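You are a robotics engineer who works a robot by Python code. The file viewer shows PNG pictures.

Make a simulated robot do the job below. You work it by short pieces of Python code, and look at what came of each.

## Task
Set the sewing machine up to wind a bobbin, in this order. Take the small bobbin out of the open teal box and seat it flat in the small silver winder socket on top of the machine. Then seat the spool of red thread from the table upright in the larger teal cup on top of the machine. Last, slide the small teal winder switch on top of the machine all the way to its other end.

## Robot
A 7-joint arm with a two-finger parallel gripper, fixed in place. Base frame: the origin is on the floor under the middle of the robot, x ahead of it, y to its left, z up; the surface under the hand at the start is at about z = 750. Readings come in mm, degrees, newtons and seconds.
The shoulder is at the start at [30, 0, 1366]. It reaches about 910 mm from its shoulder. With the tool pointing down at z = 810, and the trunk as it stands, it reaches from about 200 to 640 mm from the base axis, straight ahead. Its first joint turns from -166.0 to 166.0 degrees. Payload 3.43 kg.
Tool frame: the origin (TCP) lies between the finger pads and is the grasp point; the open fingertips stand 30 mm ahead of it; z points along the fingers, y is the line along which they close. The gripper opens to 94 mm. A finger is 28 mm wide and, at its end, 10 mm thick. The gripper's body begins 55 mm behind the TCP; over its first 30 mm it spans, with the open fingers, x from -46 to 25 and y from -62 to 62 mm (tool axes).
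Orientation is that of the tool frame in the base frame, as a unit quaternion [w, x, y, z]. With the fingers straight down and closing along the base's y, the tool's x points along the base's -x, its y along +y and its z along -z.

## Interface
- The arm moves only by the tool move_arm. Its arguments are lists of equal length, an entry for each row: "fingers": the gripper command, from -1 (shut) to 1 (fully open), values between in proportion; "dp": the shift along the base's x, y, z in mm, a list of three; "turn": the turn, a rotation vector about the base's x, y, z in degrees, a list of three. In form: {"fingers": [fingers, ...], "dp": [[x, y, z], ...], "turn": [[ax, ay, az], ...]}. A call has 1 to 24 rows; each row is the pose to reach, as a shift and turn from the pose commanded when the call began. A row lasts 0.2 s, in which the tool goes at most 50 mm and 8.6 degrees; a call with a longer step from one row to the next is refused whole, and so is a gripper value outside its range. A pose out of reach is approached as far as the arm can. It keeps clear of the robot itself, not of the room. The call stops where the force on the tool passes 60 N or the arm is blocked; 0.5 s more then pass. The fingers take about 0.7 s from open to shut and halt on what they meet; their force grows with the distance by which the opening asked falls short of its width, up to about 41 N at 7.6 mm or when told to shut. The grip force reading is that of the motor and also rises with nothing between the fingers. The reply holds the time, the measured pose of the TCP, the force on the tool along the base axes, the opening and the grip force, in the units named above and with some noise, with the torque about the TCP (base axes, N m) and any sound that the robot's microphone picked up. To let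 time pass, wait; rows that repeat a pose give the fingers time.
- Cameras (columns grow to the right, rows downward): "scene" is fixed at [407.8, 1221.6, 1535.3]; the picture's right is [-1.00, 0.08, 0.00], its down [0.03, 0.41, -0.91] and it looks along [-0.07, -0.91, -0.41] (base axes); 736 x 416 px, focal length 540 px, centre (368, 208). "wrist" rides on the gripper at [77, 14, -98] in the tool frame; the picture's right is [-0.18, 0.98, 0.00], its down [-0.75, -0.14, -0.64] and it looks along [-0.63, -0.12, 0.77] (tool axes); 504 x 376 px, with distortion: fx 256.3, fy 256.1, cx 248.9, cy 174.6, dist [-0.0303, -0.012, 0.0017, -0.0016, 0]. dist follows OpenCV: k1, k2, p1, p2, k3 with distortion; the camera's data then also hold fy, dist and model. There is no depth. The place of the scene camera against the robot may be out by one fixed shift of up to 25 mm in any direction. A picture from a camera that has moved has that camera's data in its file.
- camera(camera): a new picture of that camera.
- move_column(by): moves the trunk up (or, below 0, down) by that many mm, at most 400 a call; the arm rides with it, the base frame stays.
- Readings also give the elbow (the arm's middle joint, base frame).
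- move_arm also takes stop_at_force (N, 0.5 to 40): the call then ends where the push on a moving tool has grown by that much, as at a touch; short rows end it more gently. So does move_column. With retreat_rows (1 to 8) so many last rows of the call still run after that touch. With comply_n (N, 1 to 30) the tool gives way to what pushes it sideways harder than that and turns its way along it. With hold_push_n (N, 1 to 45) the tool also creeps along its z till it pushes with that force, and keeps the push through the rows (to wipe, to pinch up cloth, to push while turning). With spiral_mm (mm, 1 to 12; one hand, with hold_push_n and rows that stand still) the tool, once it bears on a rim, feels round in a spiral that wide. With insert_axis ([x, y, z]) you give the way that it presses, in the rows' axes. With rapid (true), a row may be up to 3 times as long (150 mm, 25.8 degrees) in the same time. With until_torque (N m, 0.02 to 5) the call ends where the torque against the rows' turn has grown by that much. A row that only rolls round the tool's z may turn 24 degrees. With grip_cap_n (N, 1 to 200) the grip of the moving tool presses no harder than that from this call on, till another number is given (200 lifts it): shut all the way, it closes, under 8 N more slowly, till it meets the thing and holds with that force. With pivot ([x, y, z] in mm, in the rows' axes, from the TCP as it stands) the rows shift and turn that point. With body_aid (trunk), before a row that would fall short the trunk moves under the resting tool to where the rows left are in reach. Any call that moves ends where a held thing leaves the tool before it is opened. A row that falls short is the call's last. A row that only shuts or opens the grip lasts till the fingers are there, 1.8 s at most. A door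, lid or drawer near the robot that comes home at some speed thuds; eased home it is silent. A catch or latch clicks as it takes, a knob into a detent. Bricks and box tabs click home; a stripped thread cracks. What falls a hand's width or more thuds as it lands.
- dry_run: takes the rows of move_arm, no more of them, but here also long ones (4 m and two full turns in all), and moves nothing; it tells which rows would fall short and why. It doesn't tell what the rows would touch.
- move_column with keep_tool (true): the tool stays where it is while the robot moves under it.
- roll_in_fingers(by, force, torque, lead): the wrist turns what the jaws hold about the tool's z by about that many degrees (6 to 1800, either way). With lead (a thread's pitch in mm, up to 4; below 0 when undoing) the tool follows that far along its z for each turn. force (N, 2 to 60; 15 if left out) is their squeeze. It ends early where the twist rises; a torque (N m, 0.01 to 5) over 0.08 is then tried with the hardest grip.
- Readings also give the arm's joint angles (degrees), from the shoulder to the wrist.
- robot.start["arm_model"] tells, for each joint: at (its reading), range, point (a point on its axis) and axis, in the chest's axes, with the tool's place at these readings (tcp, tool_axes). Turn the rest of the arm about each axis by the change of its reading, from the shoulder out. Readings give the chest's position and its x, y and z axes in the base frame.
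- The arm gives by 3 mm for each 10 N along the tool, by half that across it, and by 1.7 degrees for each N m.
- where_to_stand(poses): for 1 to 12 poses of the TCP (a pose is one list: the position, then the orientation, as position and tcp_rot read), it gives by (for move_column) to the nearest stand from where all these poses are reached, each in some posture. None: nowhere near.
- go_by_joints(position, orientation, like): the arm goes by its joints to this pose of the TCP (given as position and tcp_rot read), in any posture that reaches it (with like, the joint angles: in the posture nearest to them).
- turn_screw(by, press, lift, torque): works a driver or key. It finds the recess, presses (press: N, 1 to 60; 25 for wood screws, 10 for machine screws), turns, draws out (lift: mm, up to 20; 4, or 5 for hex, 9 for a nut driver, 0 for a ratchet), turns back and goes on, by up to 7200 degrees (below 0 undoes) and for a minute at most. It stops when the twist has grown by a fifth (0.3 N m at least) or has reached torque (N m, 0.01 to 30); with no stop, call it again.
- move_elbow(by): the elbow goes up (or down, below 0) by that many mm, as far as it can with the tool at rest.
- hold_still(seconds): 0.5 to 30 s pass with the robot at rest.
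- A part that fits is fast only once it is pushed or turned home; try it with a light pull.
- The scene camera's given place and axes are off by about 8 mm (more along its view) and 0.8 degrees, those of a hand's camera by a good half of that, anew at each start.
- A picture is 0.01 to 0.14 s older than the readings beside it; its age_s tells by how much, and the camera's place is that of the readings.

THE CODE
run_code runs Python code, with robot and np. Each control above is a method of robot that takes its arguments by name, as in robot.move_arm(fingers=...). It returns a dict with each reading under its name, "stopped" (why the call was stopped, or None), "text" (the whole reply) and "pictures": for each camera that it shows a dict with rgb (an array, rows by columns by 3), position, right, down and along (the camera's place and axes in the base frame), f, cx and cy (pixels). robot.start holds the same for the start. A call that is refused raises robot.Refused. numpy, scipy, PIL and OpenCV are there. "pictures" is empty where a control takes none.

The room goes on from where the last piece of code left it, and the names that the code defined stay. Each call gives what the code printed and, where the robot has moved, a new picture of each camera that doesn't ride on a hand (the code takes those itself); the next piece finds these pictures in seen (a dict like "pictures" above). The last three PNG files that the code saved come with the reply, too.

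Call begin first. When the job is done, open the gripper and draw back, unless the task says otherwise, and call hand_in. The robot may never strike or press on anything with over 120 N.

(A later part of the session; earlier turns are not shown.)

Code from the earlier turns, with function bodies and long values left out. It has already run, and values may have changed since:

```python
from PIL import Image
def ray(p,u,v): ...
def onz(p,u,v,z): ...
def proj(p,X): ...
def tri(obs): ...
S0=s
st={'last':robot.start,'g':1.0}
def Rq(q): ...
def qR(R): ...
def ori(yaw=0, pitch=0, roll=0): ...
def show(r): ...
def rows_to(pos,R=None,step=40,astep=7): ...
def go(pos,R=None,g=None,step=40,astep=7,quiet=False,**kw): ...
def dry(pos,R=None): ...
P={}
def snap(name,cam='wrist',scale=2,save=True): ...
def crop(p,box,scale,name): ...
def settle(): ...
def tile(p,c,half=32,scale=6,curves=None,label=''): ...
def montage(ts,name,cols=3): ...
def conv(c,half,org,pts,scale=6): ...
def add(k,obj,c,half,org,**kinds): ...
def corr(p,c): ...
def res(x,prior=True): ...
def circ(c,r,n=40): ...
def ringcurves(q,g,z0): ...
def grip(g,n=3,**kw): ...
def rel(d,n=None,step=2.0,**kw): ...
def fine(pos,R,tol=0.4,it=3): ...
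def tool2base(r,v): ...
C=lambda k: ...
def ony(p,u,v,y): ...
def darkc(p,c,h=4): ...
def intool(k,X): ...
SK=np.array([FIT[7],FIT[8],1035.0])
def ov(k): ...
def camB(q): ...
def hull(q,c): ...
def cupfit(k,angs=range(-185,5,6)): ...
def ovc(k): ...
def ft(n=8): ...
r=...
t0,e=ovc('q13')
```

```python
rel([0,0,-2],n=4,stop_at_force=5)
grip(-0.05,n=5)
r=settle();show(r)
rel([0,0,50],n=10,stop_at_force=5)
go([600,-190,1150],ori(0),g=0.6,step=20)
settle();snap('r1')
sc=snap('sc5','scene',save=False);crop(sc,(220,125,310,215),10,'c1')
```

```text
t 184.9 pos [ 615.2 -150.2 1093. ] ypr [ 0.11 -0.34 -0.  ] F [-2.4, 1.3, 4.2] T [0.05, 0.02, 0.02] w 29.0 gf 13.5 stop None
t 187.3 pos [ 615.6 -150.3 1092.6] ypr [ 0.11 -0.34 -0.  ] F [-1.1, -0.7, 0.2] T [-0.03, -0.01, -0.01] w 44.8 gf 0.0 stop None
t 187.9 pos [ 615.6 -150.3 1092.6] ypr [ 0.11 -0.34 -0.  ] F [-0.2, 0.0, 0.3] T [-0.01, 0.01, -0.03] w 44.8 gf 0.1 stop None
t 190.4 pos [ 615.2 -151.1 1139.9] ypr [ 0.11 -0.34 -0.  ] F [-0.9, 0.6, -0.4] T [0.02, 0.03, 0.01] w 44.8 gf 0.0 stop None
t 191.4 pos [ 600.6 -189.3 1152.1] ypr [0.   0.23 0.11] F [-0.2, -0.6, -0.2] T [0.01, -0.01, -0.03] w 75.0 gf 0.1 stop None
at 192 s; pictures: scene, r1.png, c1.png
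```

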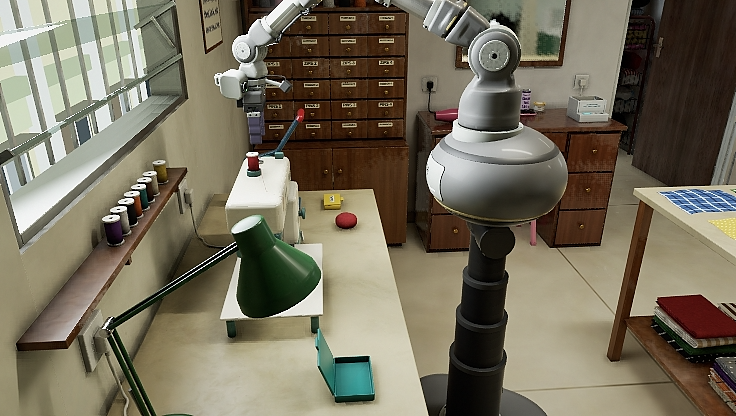

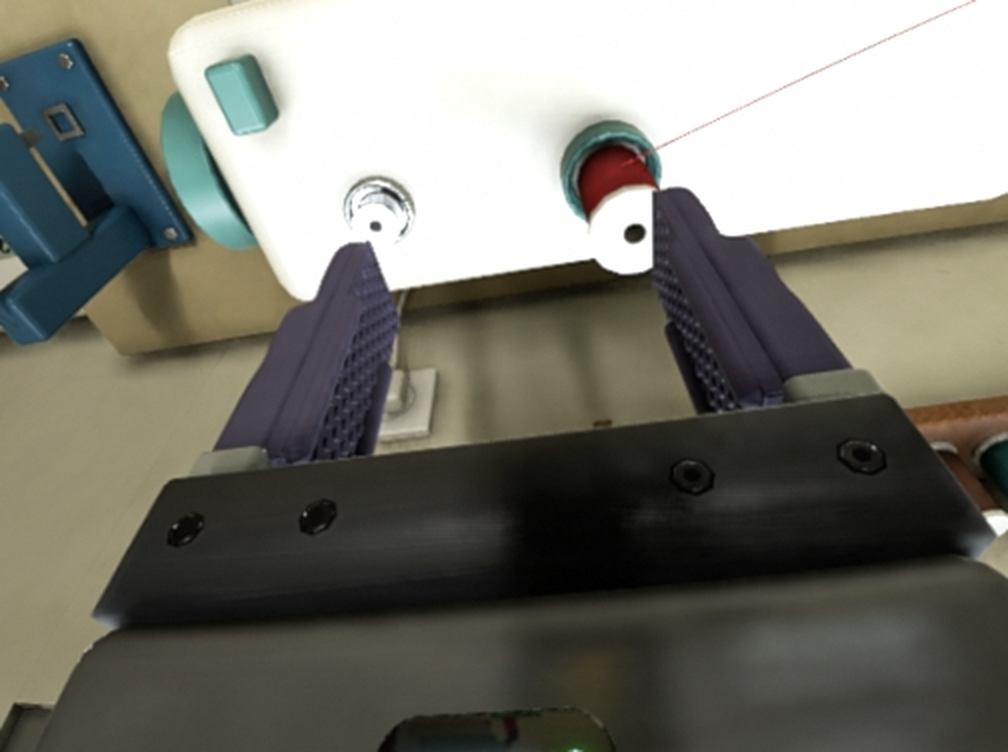

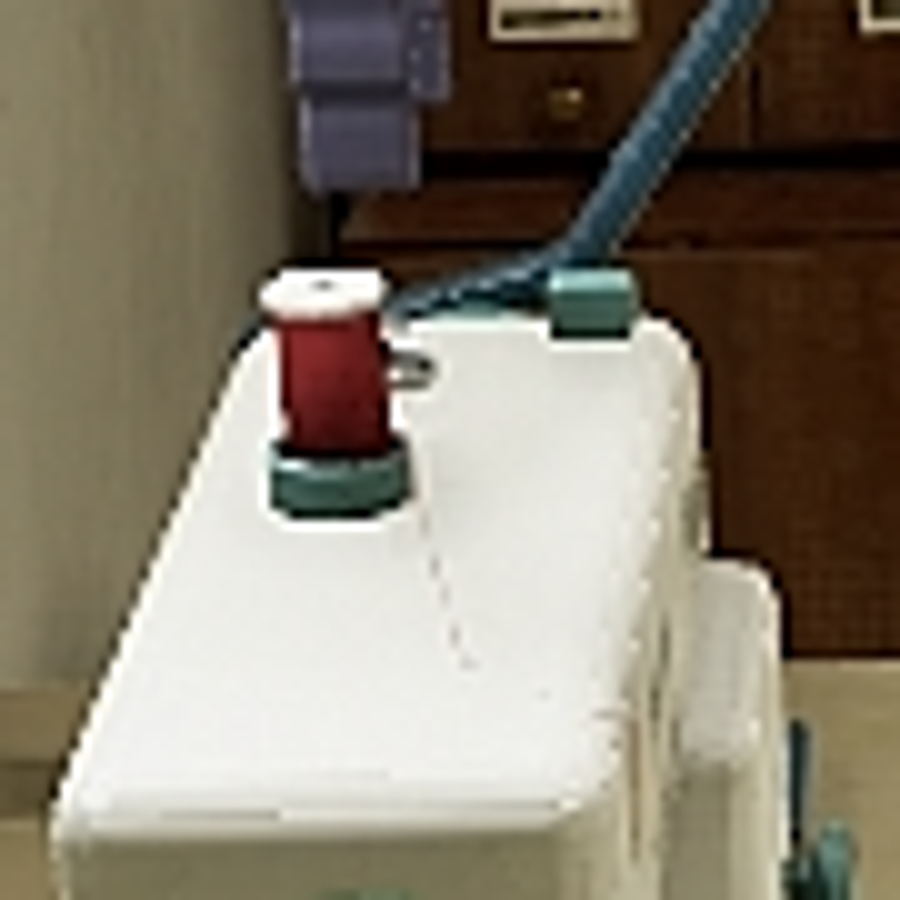

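```python
go([560,-280,1150],ori(0),step=20)
go([555,-285,1100],ori(0),g=0.0,step=15)
settle();snap('w1')
SW0=np.array([557,-286,1045.])
ks=['w1','m2','m3','m4','k1','k2']
cs={k:proj(C(k),SW0)[0] for k in ks};print(cs)
montage([tile(P[k],cs[k],half=36,scale=6,label=k) for k in ks],'t1',3)
```

```text
t 193.4 pos [ 561.4 -279.8 1148. ] ypr [0.   0.23 0.11] F [0.0, -0.5, 0.7] T [-0.01, 0.03, 0.01] w 75.0 gf 0.0 stop None
t 195.3 pos [ 553.3 -287.4 1100. ] ypr [-0.46  0.    0.11] F [-0.3, 0.9, 0.2] T [0.0, -0.02, 0.01] w 46.9 gf 0.1 stop None
{'w1': array([257.04, 114.44]), 'm2': array([170.43,  50.6 ]), 'm3': array([24.59, 83.3 ]), 'm4': array([226.91, 125.39]), 'k1': array([97.03, 98.27]), 'k2': array([ 82.73, 113.97])}
at 196 s; pictures: scene, w1.png, t1.png
```

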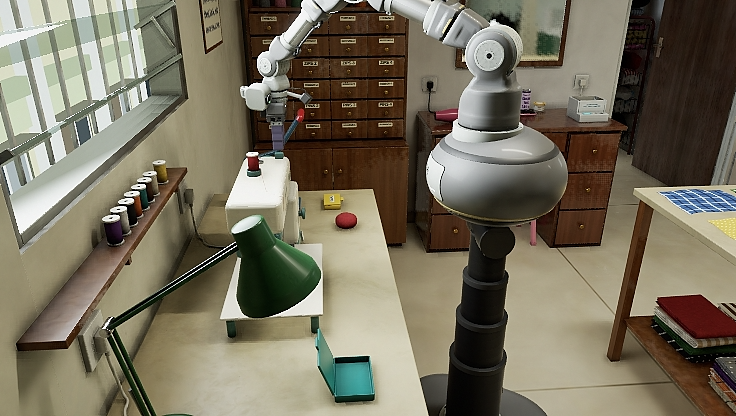

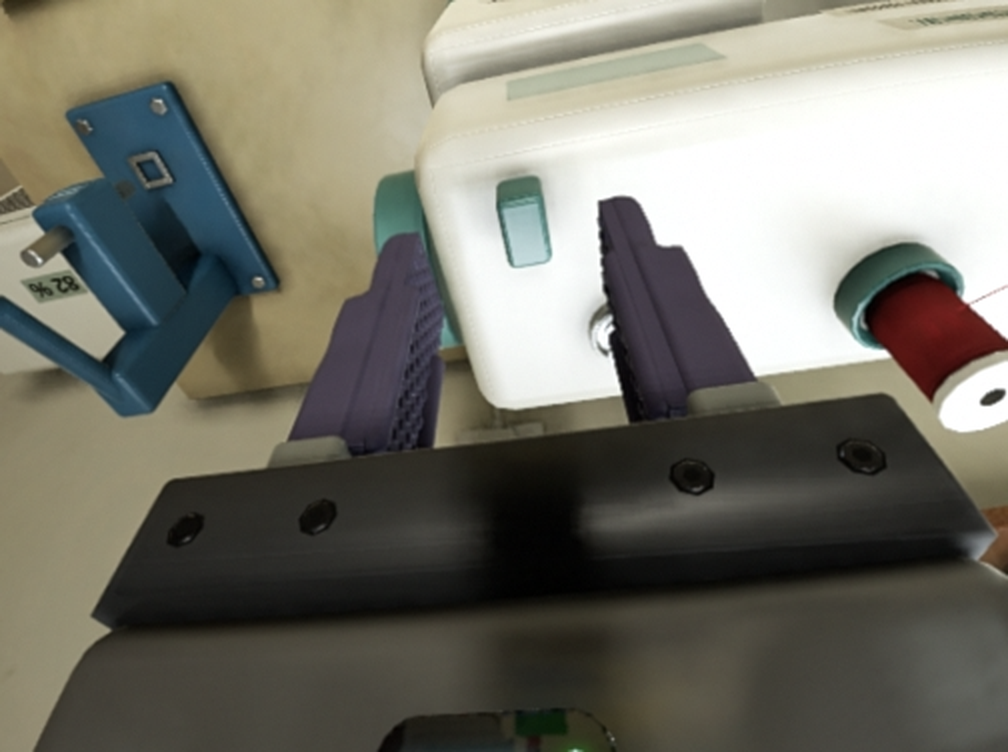

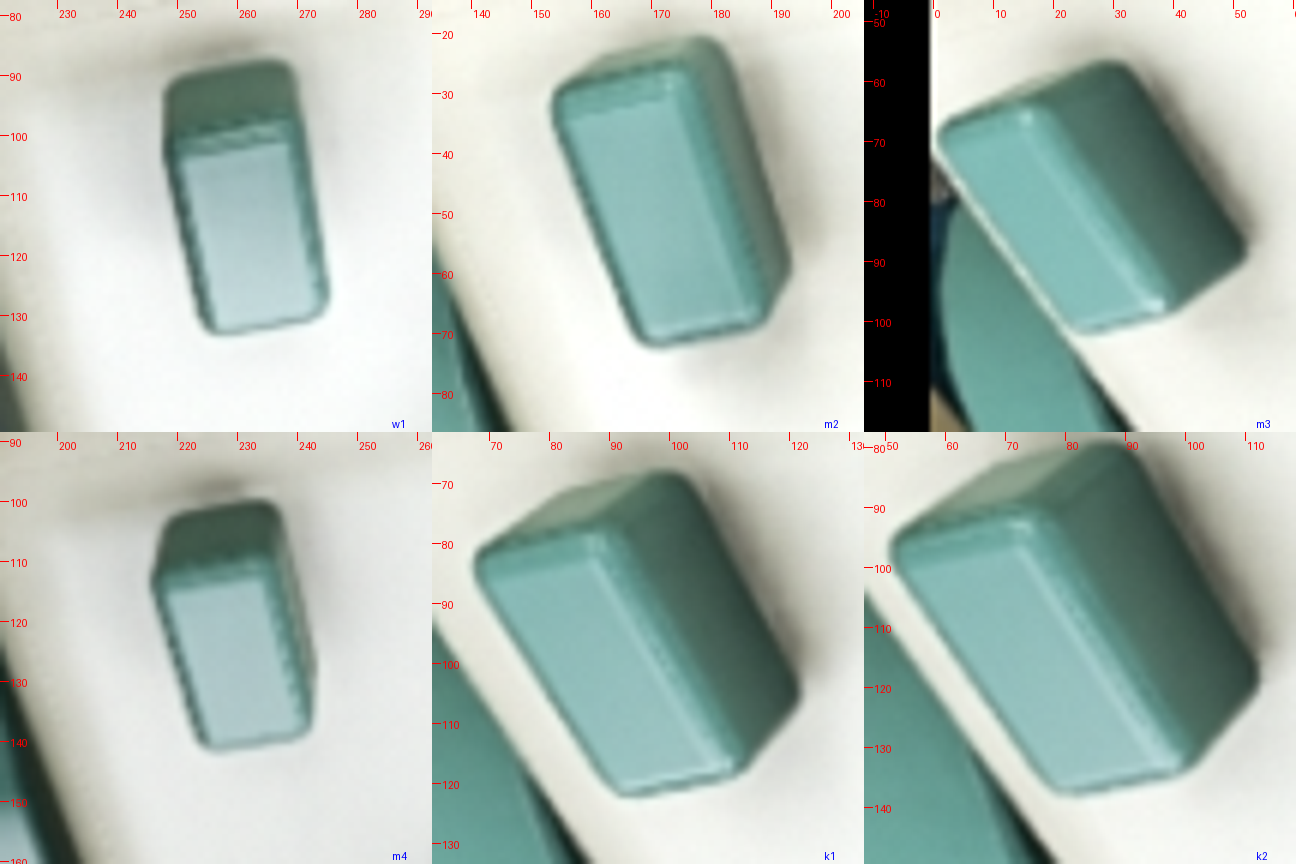

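```python
orgs={k:((i%3)*432,(i//3)*432) for i,k in enumerate(ks)}
# flat top face corners: near-left, near-right, far-right, far-left
tf=dict(w1=[(181,156),(290,139),(315,313),(213,330)],m2=[(565,122),(668,100),(748,320),(648,340)],m4=[(166,594),(265,577),(298,730),(207,745)],k1=[(482,578),(583,556),(715,772),(625,790)],k2=[(900,560),(1010,537),(1160,770),(1062,790)])
cor=[]
for j in range(4):
    X,e=tri([(C(k),*conv(cs[k],36,orgs[k],[tf[k][j]])[0]) for k in tf]);print(X,e);cor.append(X)
SW=np.mean(cor,0);print(SW)
print('machine end edge',onz(C('w1'),222,130,1030),onz(C('w1'),238,185,1030))
print('machine back edge',onz(C('w1'),270,202,1030),onz(C('w1'),400,182,1030))
```

```text
[ 544.36 -288.24 1054.82] [0.33, 1.44, 0.79, 1.32, 0.81]
[ 543.95 -277.37 1056.58] [0.45, 1.59, 1.29, 1.4, 0.74]
[ 564.27 -277.46 1056.01] [0.4, 1.23, 1.4, 1.37, 0.23]
[ 565.34 -288.59 1053.74] [0.2, 0.95, 1.11, 1.13, 0.17]
[ 554.48 -282.91 1055.29]
machine end edge [ 572.27 -314.88 1030.  ] [ 629.9  -315.23 1030.  ]
machine back edge [ 657.63 -290.03 1030.  ] [ 655.79 -169.85 1030.  ]
at 196 s; pictures: none, as the robot has not moved
```

```python
go([554.5,-283,1097],ori(0),g=-0.3,step=5)
go([554.5,-283,1072],ori(0),step=3,stop_at_force=3)
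r=settle();show(r);snap('w2',save=False)
r=rel([0,16,0],n=16,stop_at_force=5);print(r['text'])
r=settle();print('   mean',r['mean force'],r['position']);snap('w3')
montage([tile(P[k],(258,140),half=60,scale=5,label=k) for k in ['w2','w3']],'t1',2)
```

```text
t 197.0 pos [ 555.4 -281.1 1098. ] ypr [ 0.11  0.   -0.46] F [-0.2, -1.3, 0.5] T [0.03, -0.04, -0.02] w 35.1 gf 0.1 stop None
t 199.5 pos [ 555.3 -283.6 1070.6] ypr [-0.   -0.34  0.23] F [0.0, -0.9, -0.1] T [0.01, -0.03, 0.02] w 32.7 gf 0.1 stop None
t 200.0 pos [ 555.3 -283.6 1070.6] ypr [-0.   -0.34  0.23] F [-0.9, 0.4, 0.0] T [0.0, -0.01, 0.01] w 32.7 gf 0.0 stop None
t 204.2 pos [ 554.9 -267.6 1071.6] ypr [-0.   -0.34  0.11] F [0.3, -0.7, 0.8] T [-0.01, 0.01, -0.03] w 33.0 gf 0.6 stop None
time_s: 204.2
position: [554.9, -267.6, 1071.6]
tcp_rot: [0.003, 0.0, 1.0, 0.001]
force: [0.3, -0.7, 0.8]
ft_torque: [-0.01, 0.01, -0.03]
grip_width: 33.0
grasp_force: 0.6
joint angles: [25.8, 61.7, -2.3, 77.2, 3.5, 40.9, -29.5]
elbow: [332.8, -148.5, 1505.3]
joints allow a turn about the tool's z of: [240.0, -180.0]
trunk travel left (down, up): [-375.0, 215.0]
chest position: [1.6, 0.3, 1366.1]
chest axes: [[1.0, 0.0, -0.0002], [0.0, 1.0, 0.0002], [0.0002, -0.0002, 1.0]]
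   mean [0.08, -0.94, 0.09] [554.9, -266.8, 1071.7]
at 205 s; pictures: scene, w3.png, t1.png
```

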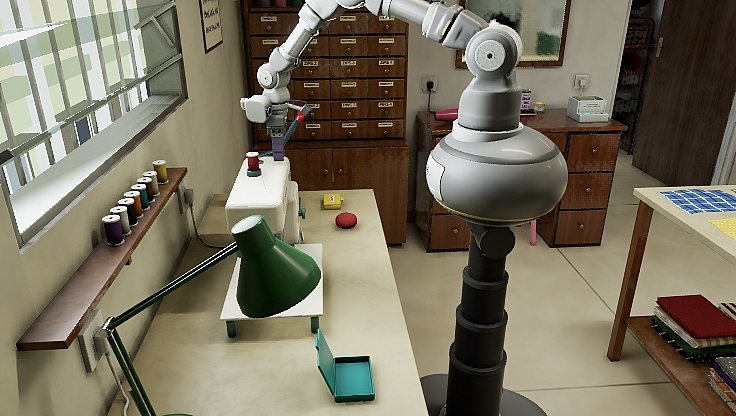

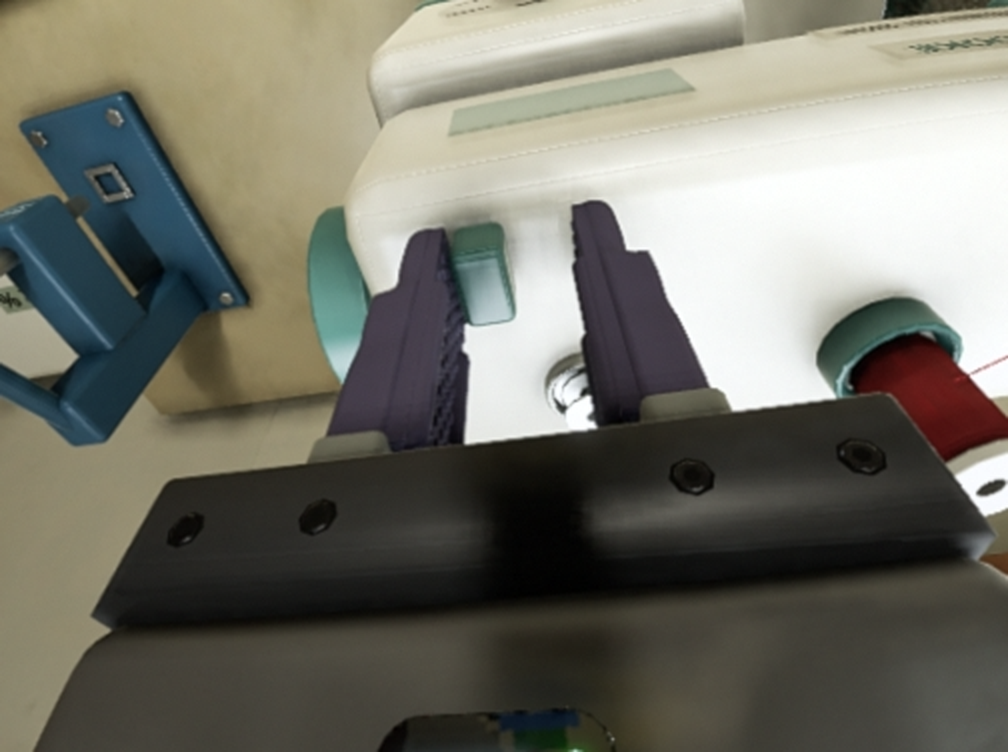

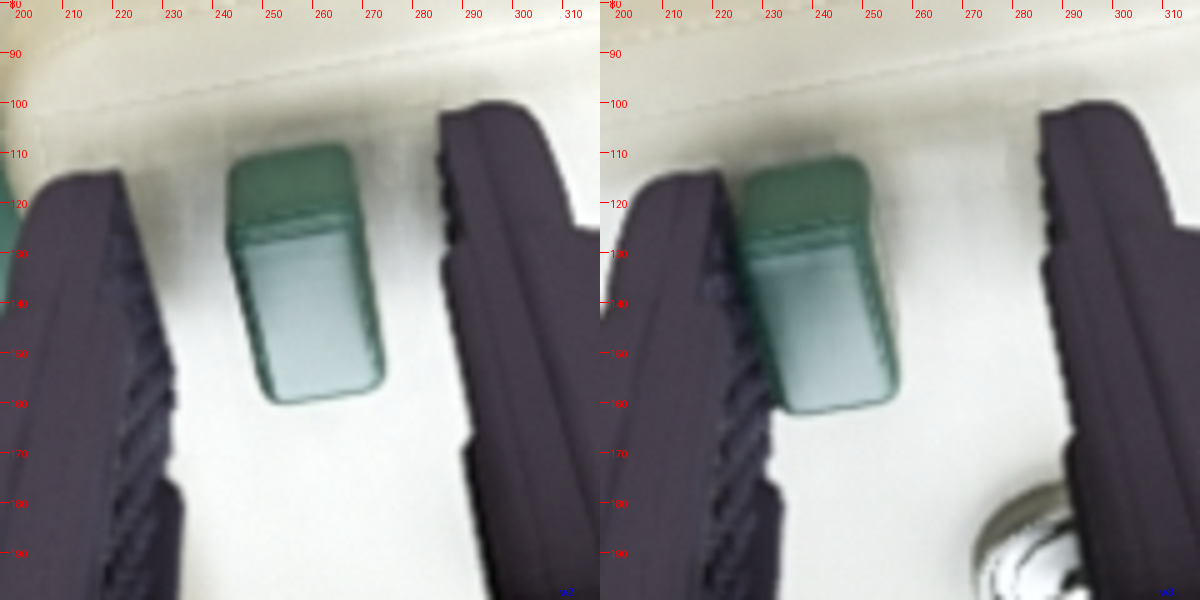

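```python
r=rel([0,22,0],n=22,stop_at_force=5);print(r['text'])
r=settle();print('   mean',r['mean force'],r['position']);snap('w4')
```

```text
t 209.9 pos [ 554.1 -247.8 1071. ] ypr [-0.11 -0.34 -0.11] F [-1.2, -3.5, -1.3] T [-0.01, 0.04, 0.04] w 33.2 gf 0.9 stop stopped in row 22: the force on the tool changed by as much as was asked; the commanded pose now lies on the row's line, as far along as the tool got
time_s: 209.9
position: [554.1, -247.8, 1071.0]
tcp_rot: [0.003, 0.001, 1.0, -0.001]
force: [-1.2, -3.5, -1.3]
ft_torque: [-0.01, 0.04, 0.04]
grip_width: 33.2
grasp_force: 0.9
joint angles: [23.7, 60.6, -2.6, 80.0, 3.5, 39.1, -27.7]
elbow: [334.6, -134.6, 1511.1]
joints allow a turn about the tool's z of: [230.0, -180.0]
trunk travel left (down, up): [-375.0, 215.0]
chest position: [0.5, -0.9, 1365.7]
chest axes: [[1.0, 0.0002, -0.0003], [-0.0002, 1.0, 0.0005], [0.0003, -0.0005, 1.0]]
stopped in row 22: the force on the tool changed by as much as was asked; the commanded pose now lies on the row's line, as far along as the tool got
   mean [-0.26, -3.23, -1.2] [554.1, -247.9, 1071.1]
at 210 s; pictures: scene, w4.png
```

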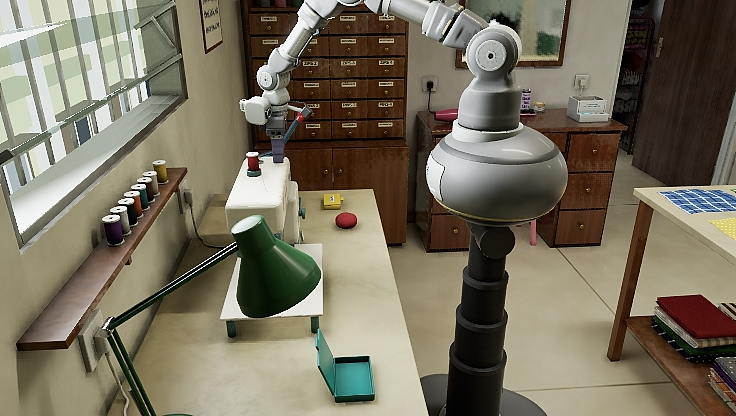

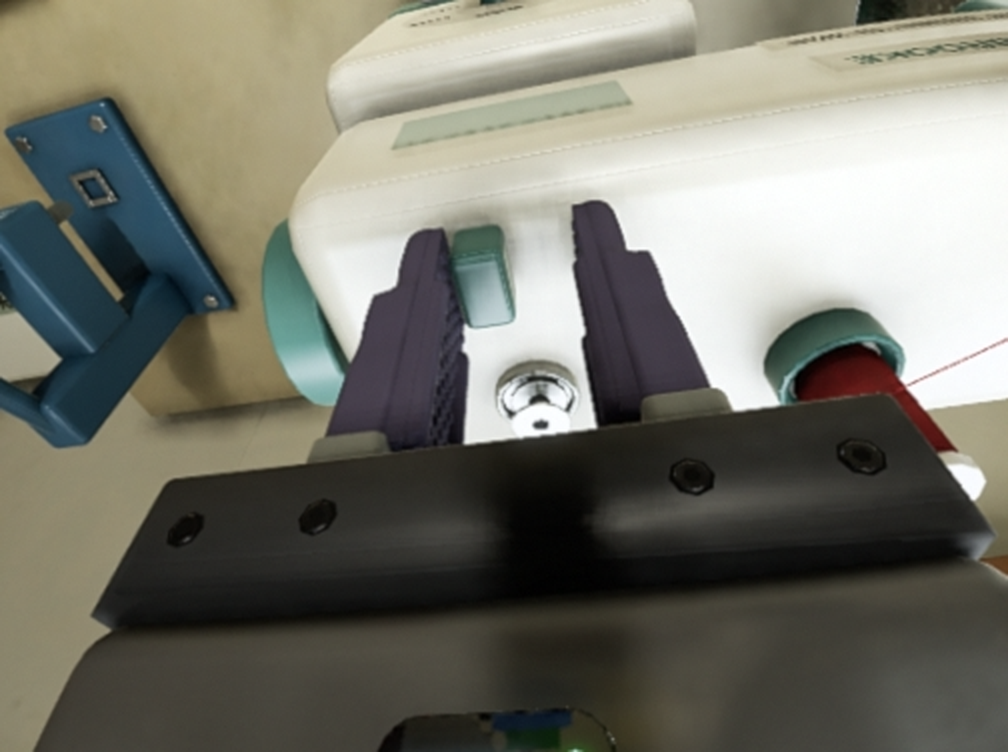

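```python
r=rel([0,5,0],n=10,stop_at_force=6)
r=settle();print('   mean',r['mean force'],r['position']);snap('w5',save=False)
r=rel([0,-9,0],n=6)
r=settle();print('   mean',r['mean force'],r['position']);snap('w6')
montage([tile(P[k],(258,140),half=60,scale=4,label=k) for k in ['w4','w5','w6']],'t1',3)
```

```text
t 212.8 pos [ 554.  -247.7 1071. ] ypr [-0.11 -0.34 -0.11] F [-0.1, -3.4, -1.0] T [-0.05, 0.0, 0.0] w 33.3 gf 1.5 stop stopped in row 10: the force on the tool changed by as much as was asked; the commanded pose now lies on the row's line, as far along as the tool got
   mean [-0.28, -3.31, -0.39] [554.0, -247.8, 1071.0]
t 215.1 pos [ 554.1 -255.2 1070. ] ypr [ 0.   -0.23  0.  ] F [0.0, -0.6, 0.7] T [-0.01, 0.01, 0.02] w 32.7 gf 0.1 stop None
   mean [0.01, -0.01, 0.0] [554.2, -255.4, 1069.9]
at 216 s; pictures: scene, w6.png, t1.png
```

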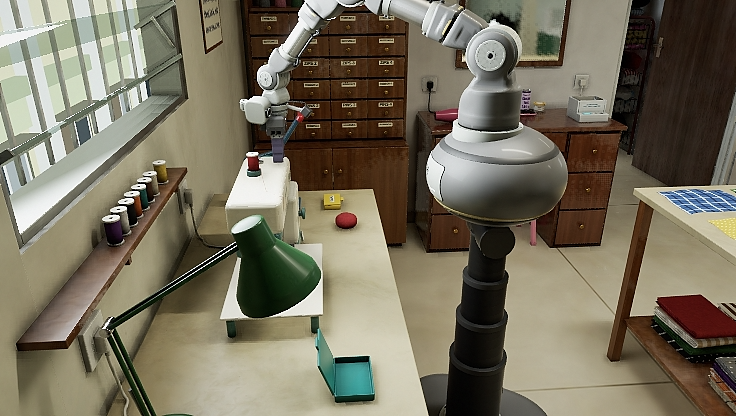

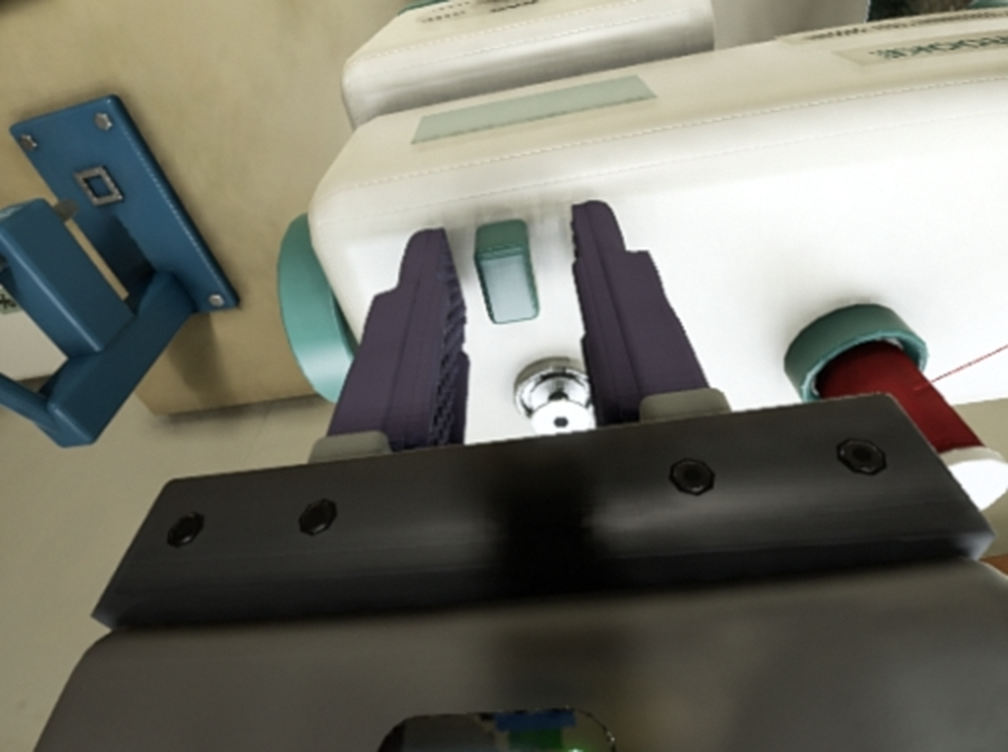

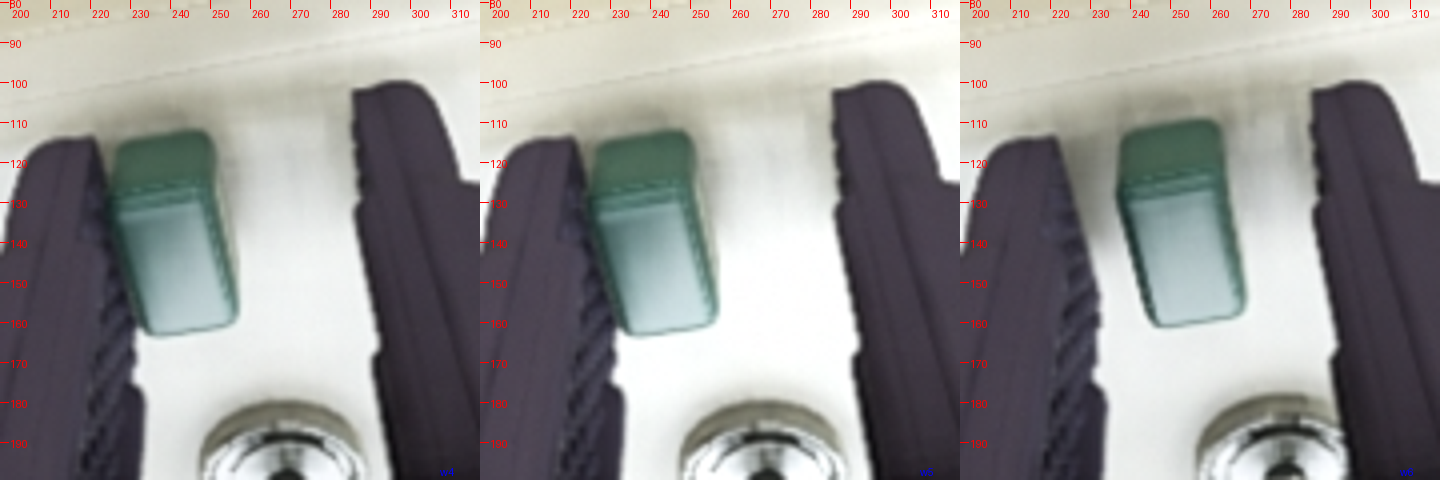

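```python
rel([0,0,45],n=9,stop_at_force=4)
go([555,-250,1150],ori(0),g=1.0,step=20)
go([585,-225,1150],ori(0),step=20)
settle();snap('f1')
go([610,-250,1145],ori(75),step=20)
settle();snap('f2')
def bobhole(k):
    c=proj(C(k),[613,-250.5,1050])[0];c=darkc(P[k],c,4);return darkc(P[k],c,4)
bo=[(C(k),*bobhole(k)) for k in ['p8','p9','f1','f2']]
BX,e=tri(bo);print('bobbin top',BX,e)
ts=[]
for k in ['f1','f2']:
    q=C(k);b=onz(q,*bobhole(k),1050)
    ts.append(tile(P[k],proj(q,SK+[0,0,8])[0],half=26,scale=10,curves=[(proj(q,circ(b,10.3)),'red'),(proj(q,circ(b-[0,0,11.7],10.3)),'yellow')]))
montage(ts,'t1',2)
```

```text
t 217.8 pos [ 553.1 -254.8 1114. ] ypr [ 0.   -0.23 -0.11] F [-1.1, -0.5, 0.0] T [0.03, 0.04, -0.01] w 32.7 gf 0.0 stop None
t 219.0 pos [ 554.5 -250.8 1151.4] ypr [0.   0.11 0.11] F [-0.4, 0.5, -0.2] T [0.01, 0.08, 0.0] w 93.8 gf 0.0 stop None
t 220.1 pos [ 584.8 -225.4 1151.9] ypr [0.   0.   0.23] F [-0.4, 0.1, 0.3] T [0.01, -0.01, -0.03] w 93.8 gf 0.1 stop None
t 223.3 pos [ 612.8 -249.2 1142.6] ypr [75.05 -0.14  0.18] F [-0.3, 0.1, -0.1] T [-0.01, 0.03, 0.04] w 93.8 gf 0.1 stop None
bobbin top [ 613.41 -249.72 1050.18] [0.42, 0.59, 0.65, 0.41]
at 224 s; pictures: scene, f1.png, f2.png, t1.png
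```

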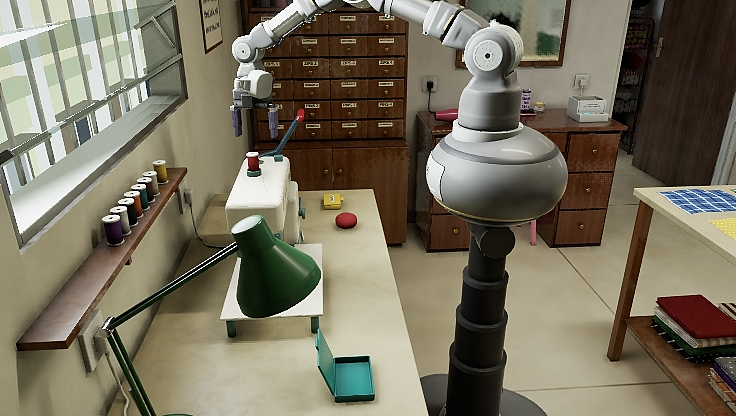

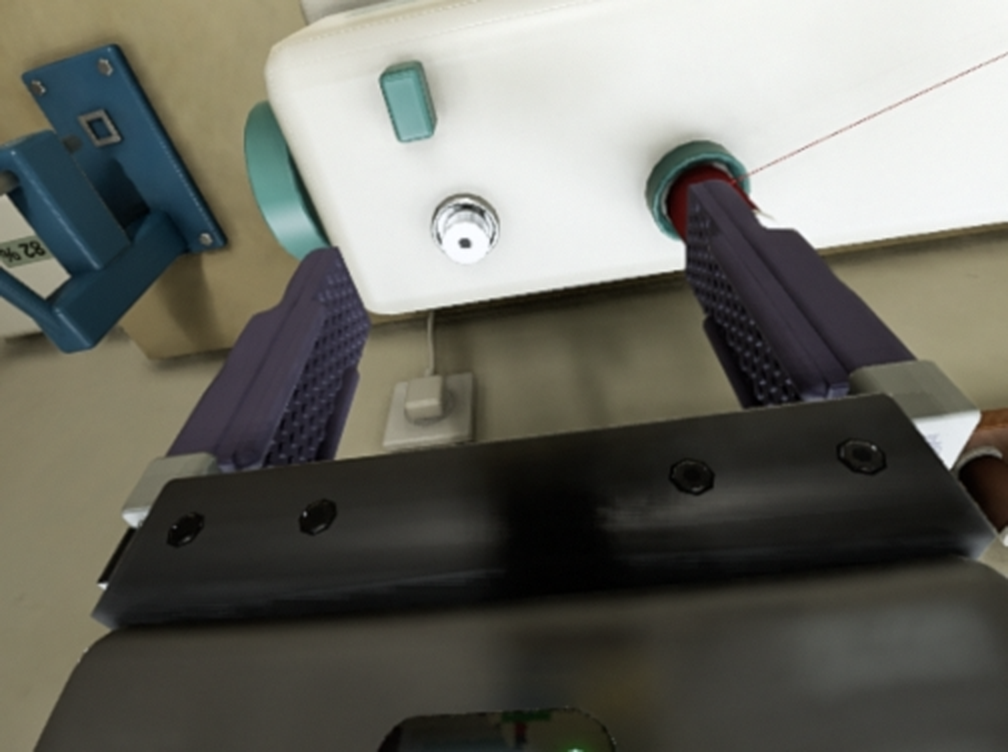

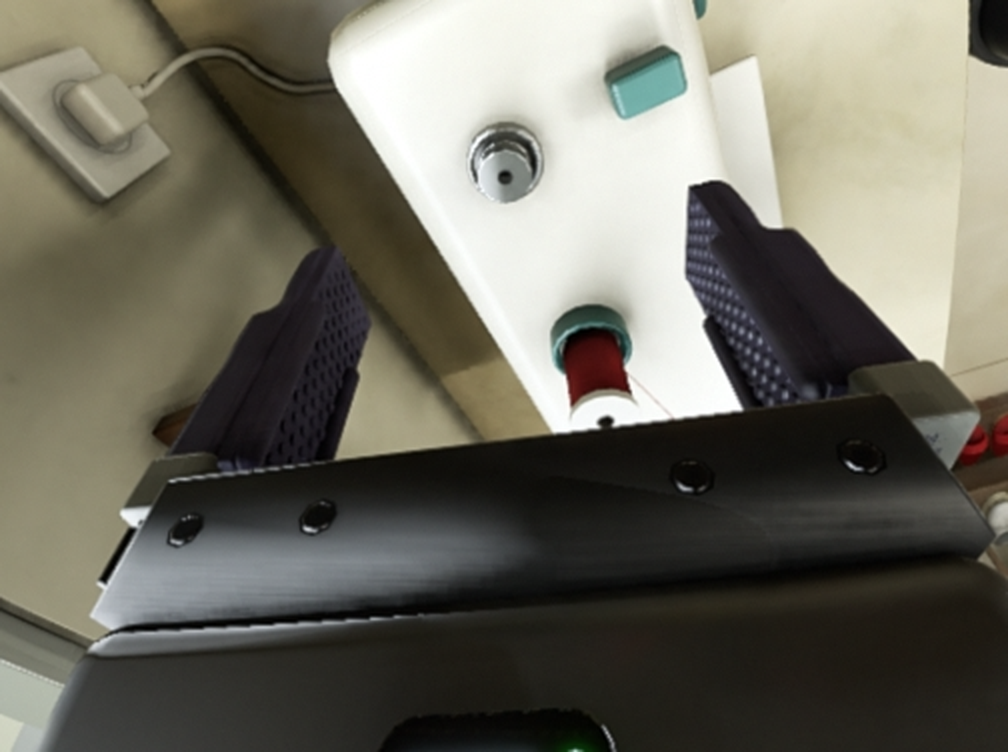

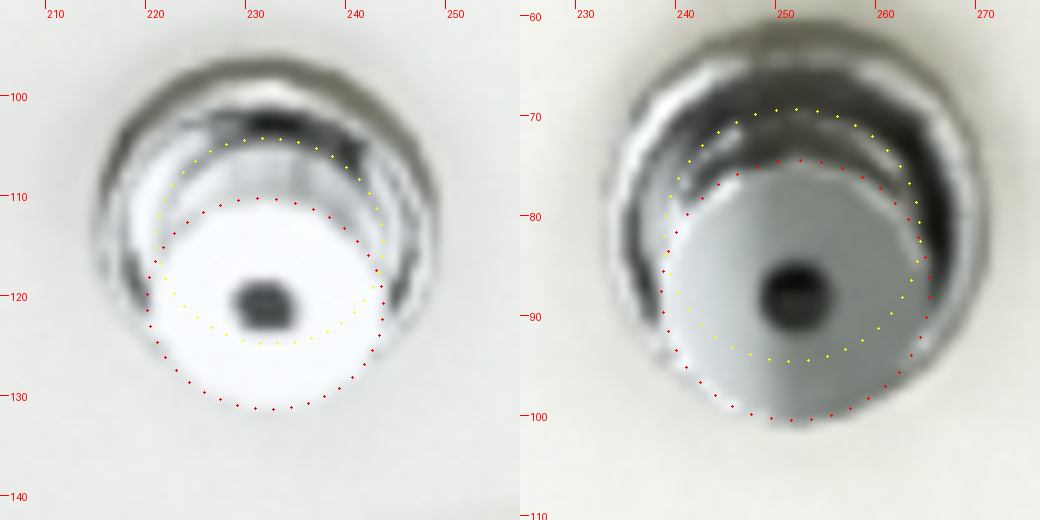

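```python
print('spool top',tri([(C('r1'),*darkc(P['r1'],(317,116),6)),(C('f2'),302.5,210.5),(C('w1'),496,198.5)]))
print('switch top centre now',onz(C('f1'),204,53,1055),onz(C('f2'),324,44,1055),'was',SW)
go([590,-225,1200],ori(0),step=20)
go([438,-40,1290],ori(0),step=35)
r=robot.hold_still(seconds=2);st['last']=r;show(r)
snap('f3')
sc=snap('sc6','scene',save=False)
A=Image.fromarray(S0['rgb']).crop((200,100,440,416)).resize((720,948),Image.LANCZOS);B_=Image.fromarray(sc['rgb']).crop((200,100,440,416)).resize((720,948),Image.LANCZOS)
montage([A,B_],'t1',2)
```

```text
spool top (array([ 612.34, -149.63, 1096.22]), [0.44, 0.91, 1.09])
switch top centre now [ 554.19 -256.52 1055.  ] [ 555.01 -258.45 1055.  ] was [ 554.48 -282.91 1055.29]
t 226.5 pos [ 587.4 -225.3 1201.4] ypr [0.11 0.11 0.  ] F [0.8, 0.1, -0.1] T [0.01, -0.01, -0.01] w 93.8 gf 0.0 stop None
t 228.9 pos [ 437.7  -40.4 1289.9] ypr [ 0.11 -0.23 -0.11] F [0.4, 0.0, -0.2] T [0.03, 0.01, -0.01] w 93.8 gf 0.0 stop None
t 230.9 pos [ 437.8  -40.6 1289.5] ypr [ 0.11 -0.23 -0.11] F [0.2, -0.3, 0.4] T [-0.01, -0.03, 0.01] w 93.8 gf 0.1 stop None
at 231 s; pictures: scene, f3.png, t1.png
```

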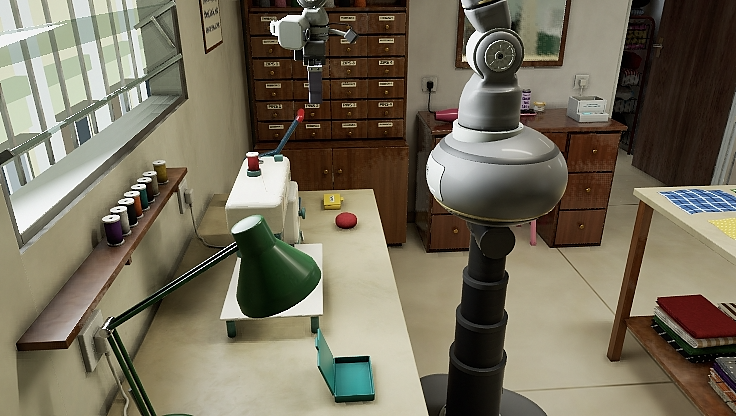

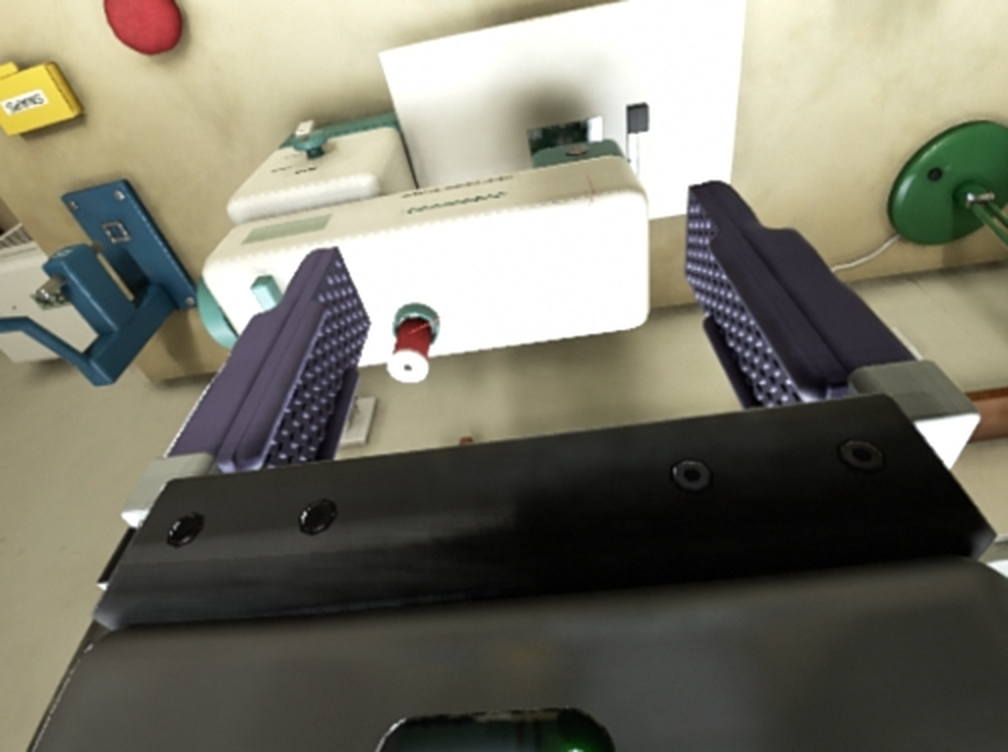

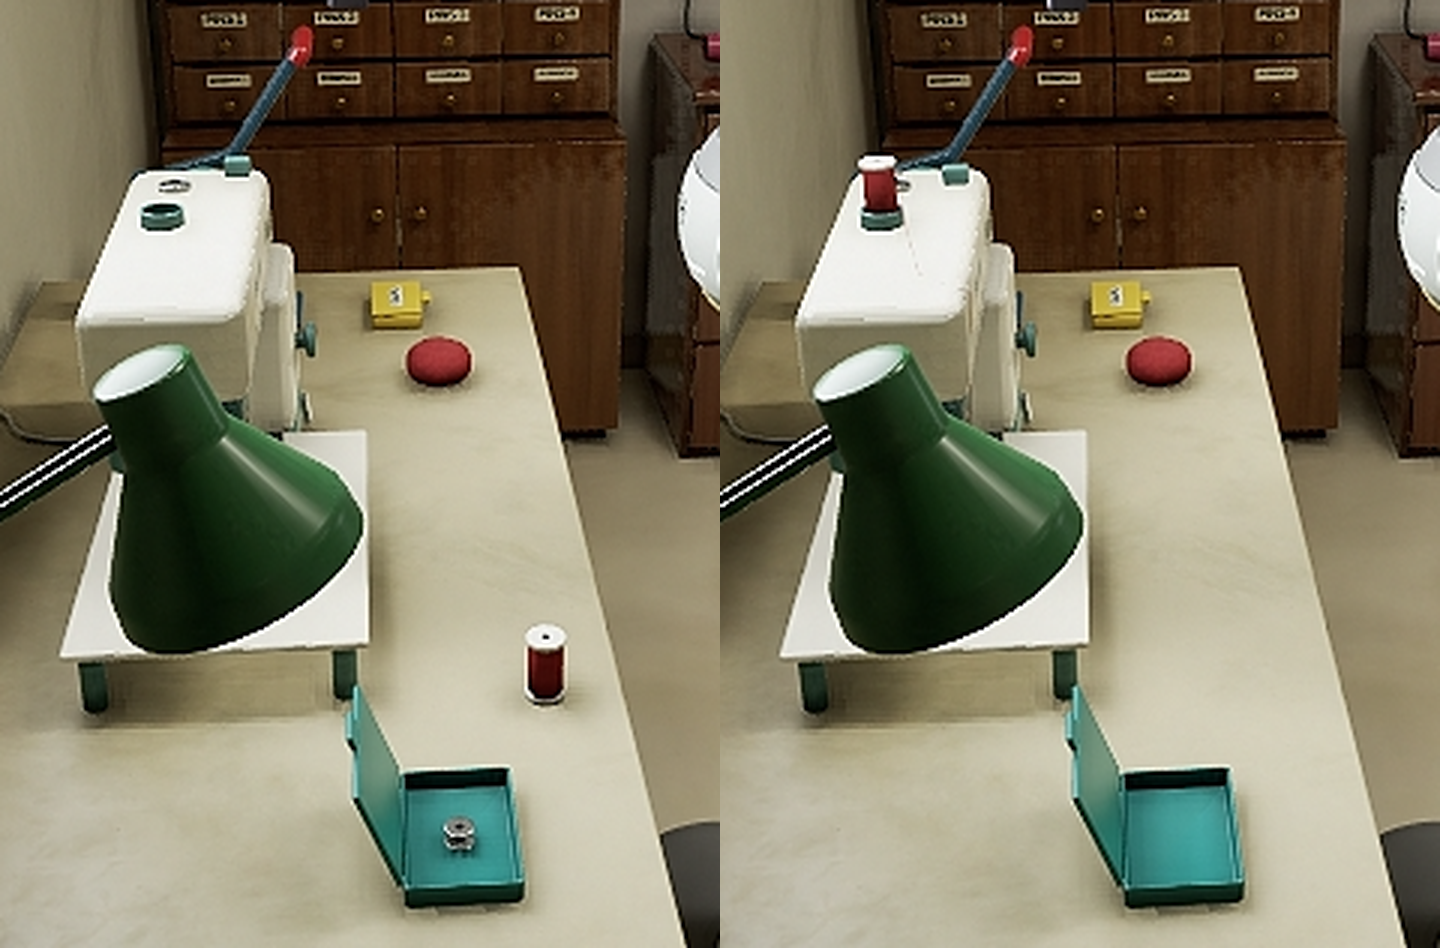

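Request:
hand_in()

```text
Handed in.
```

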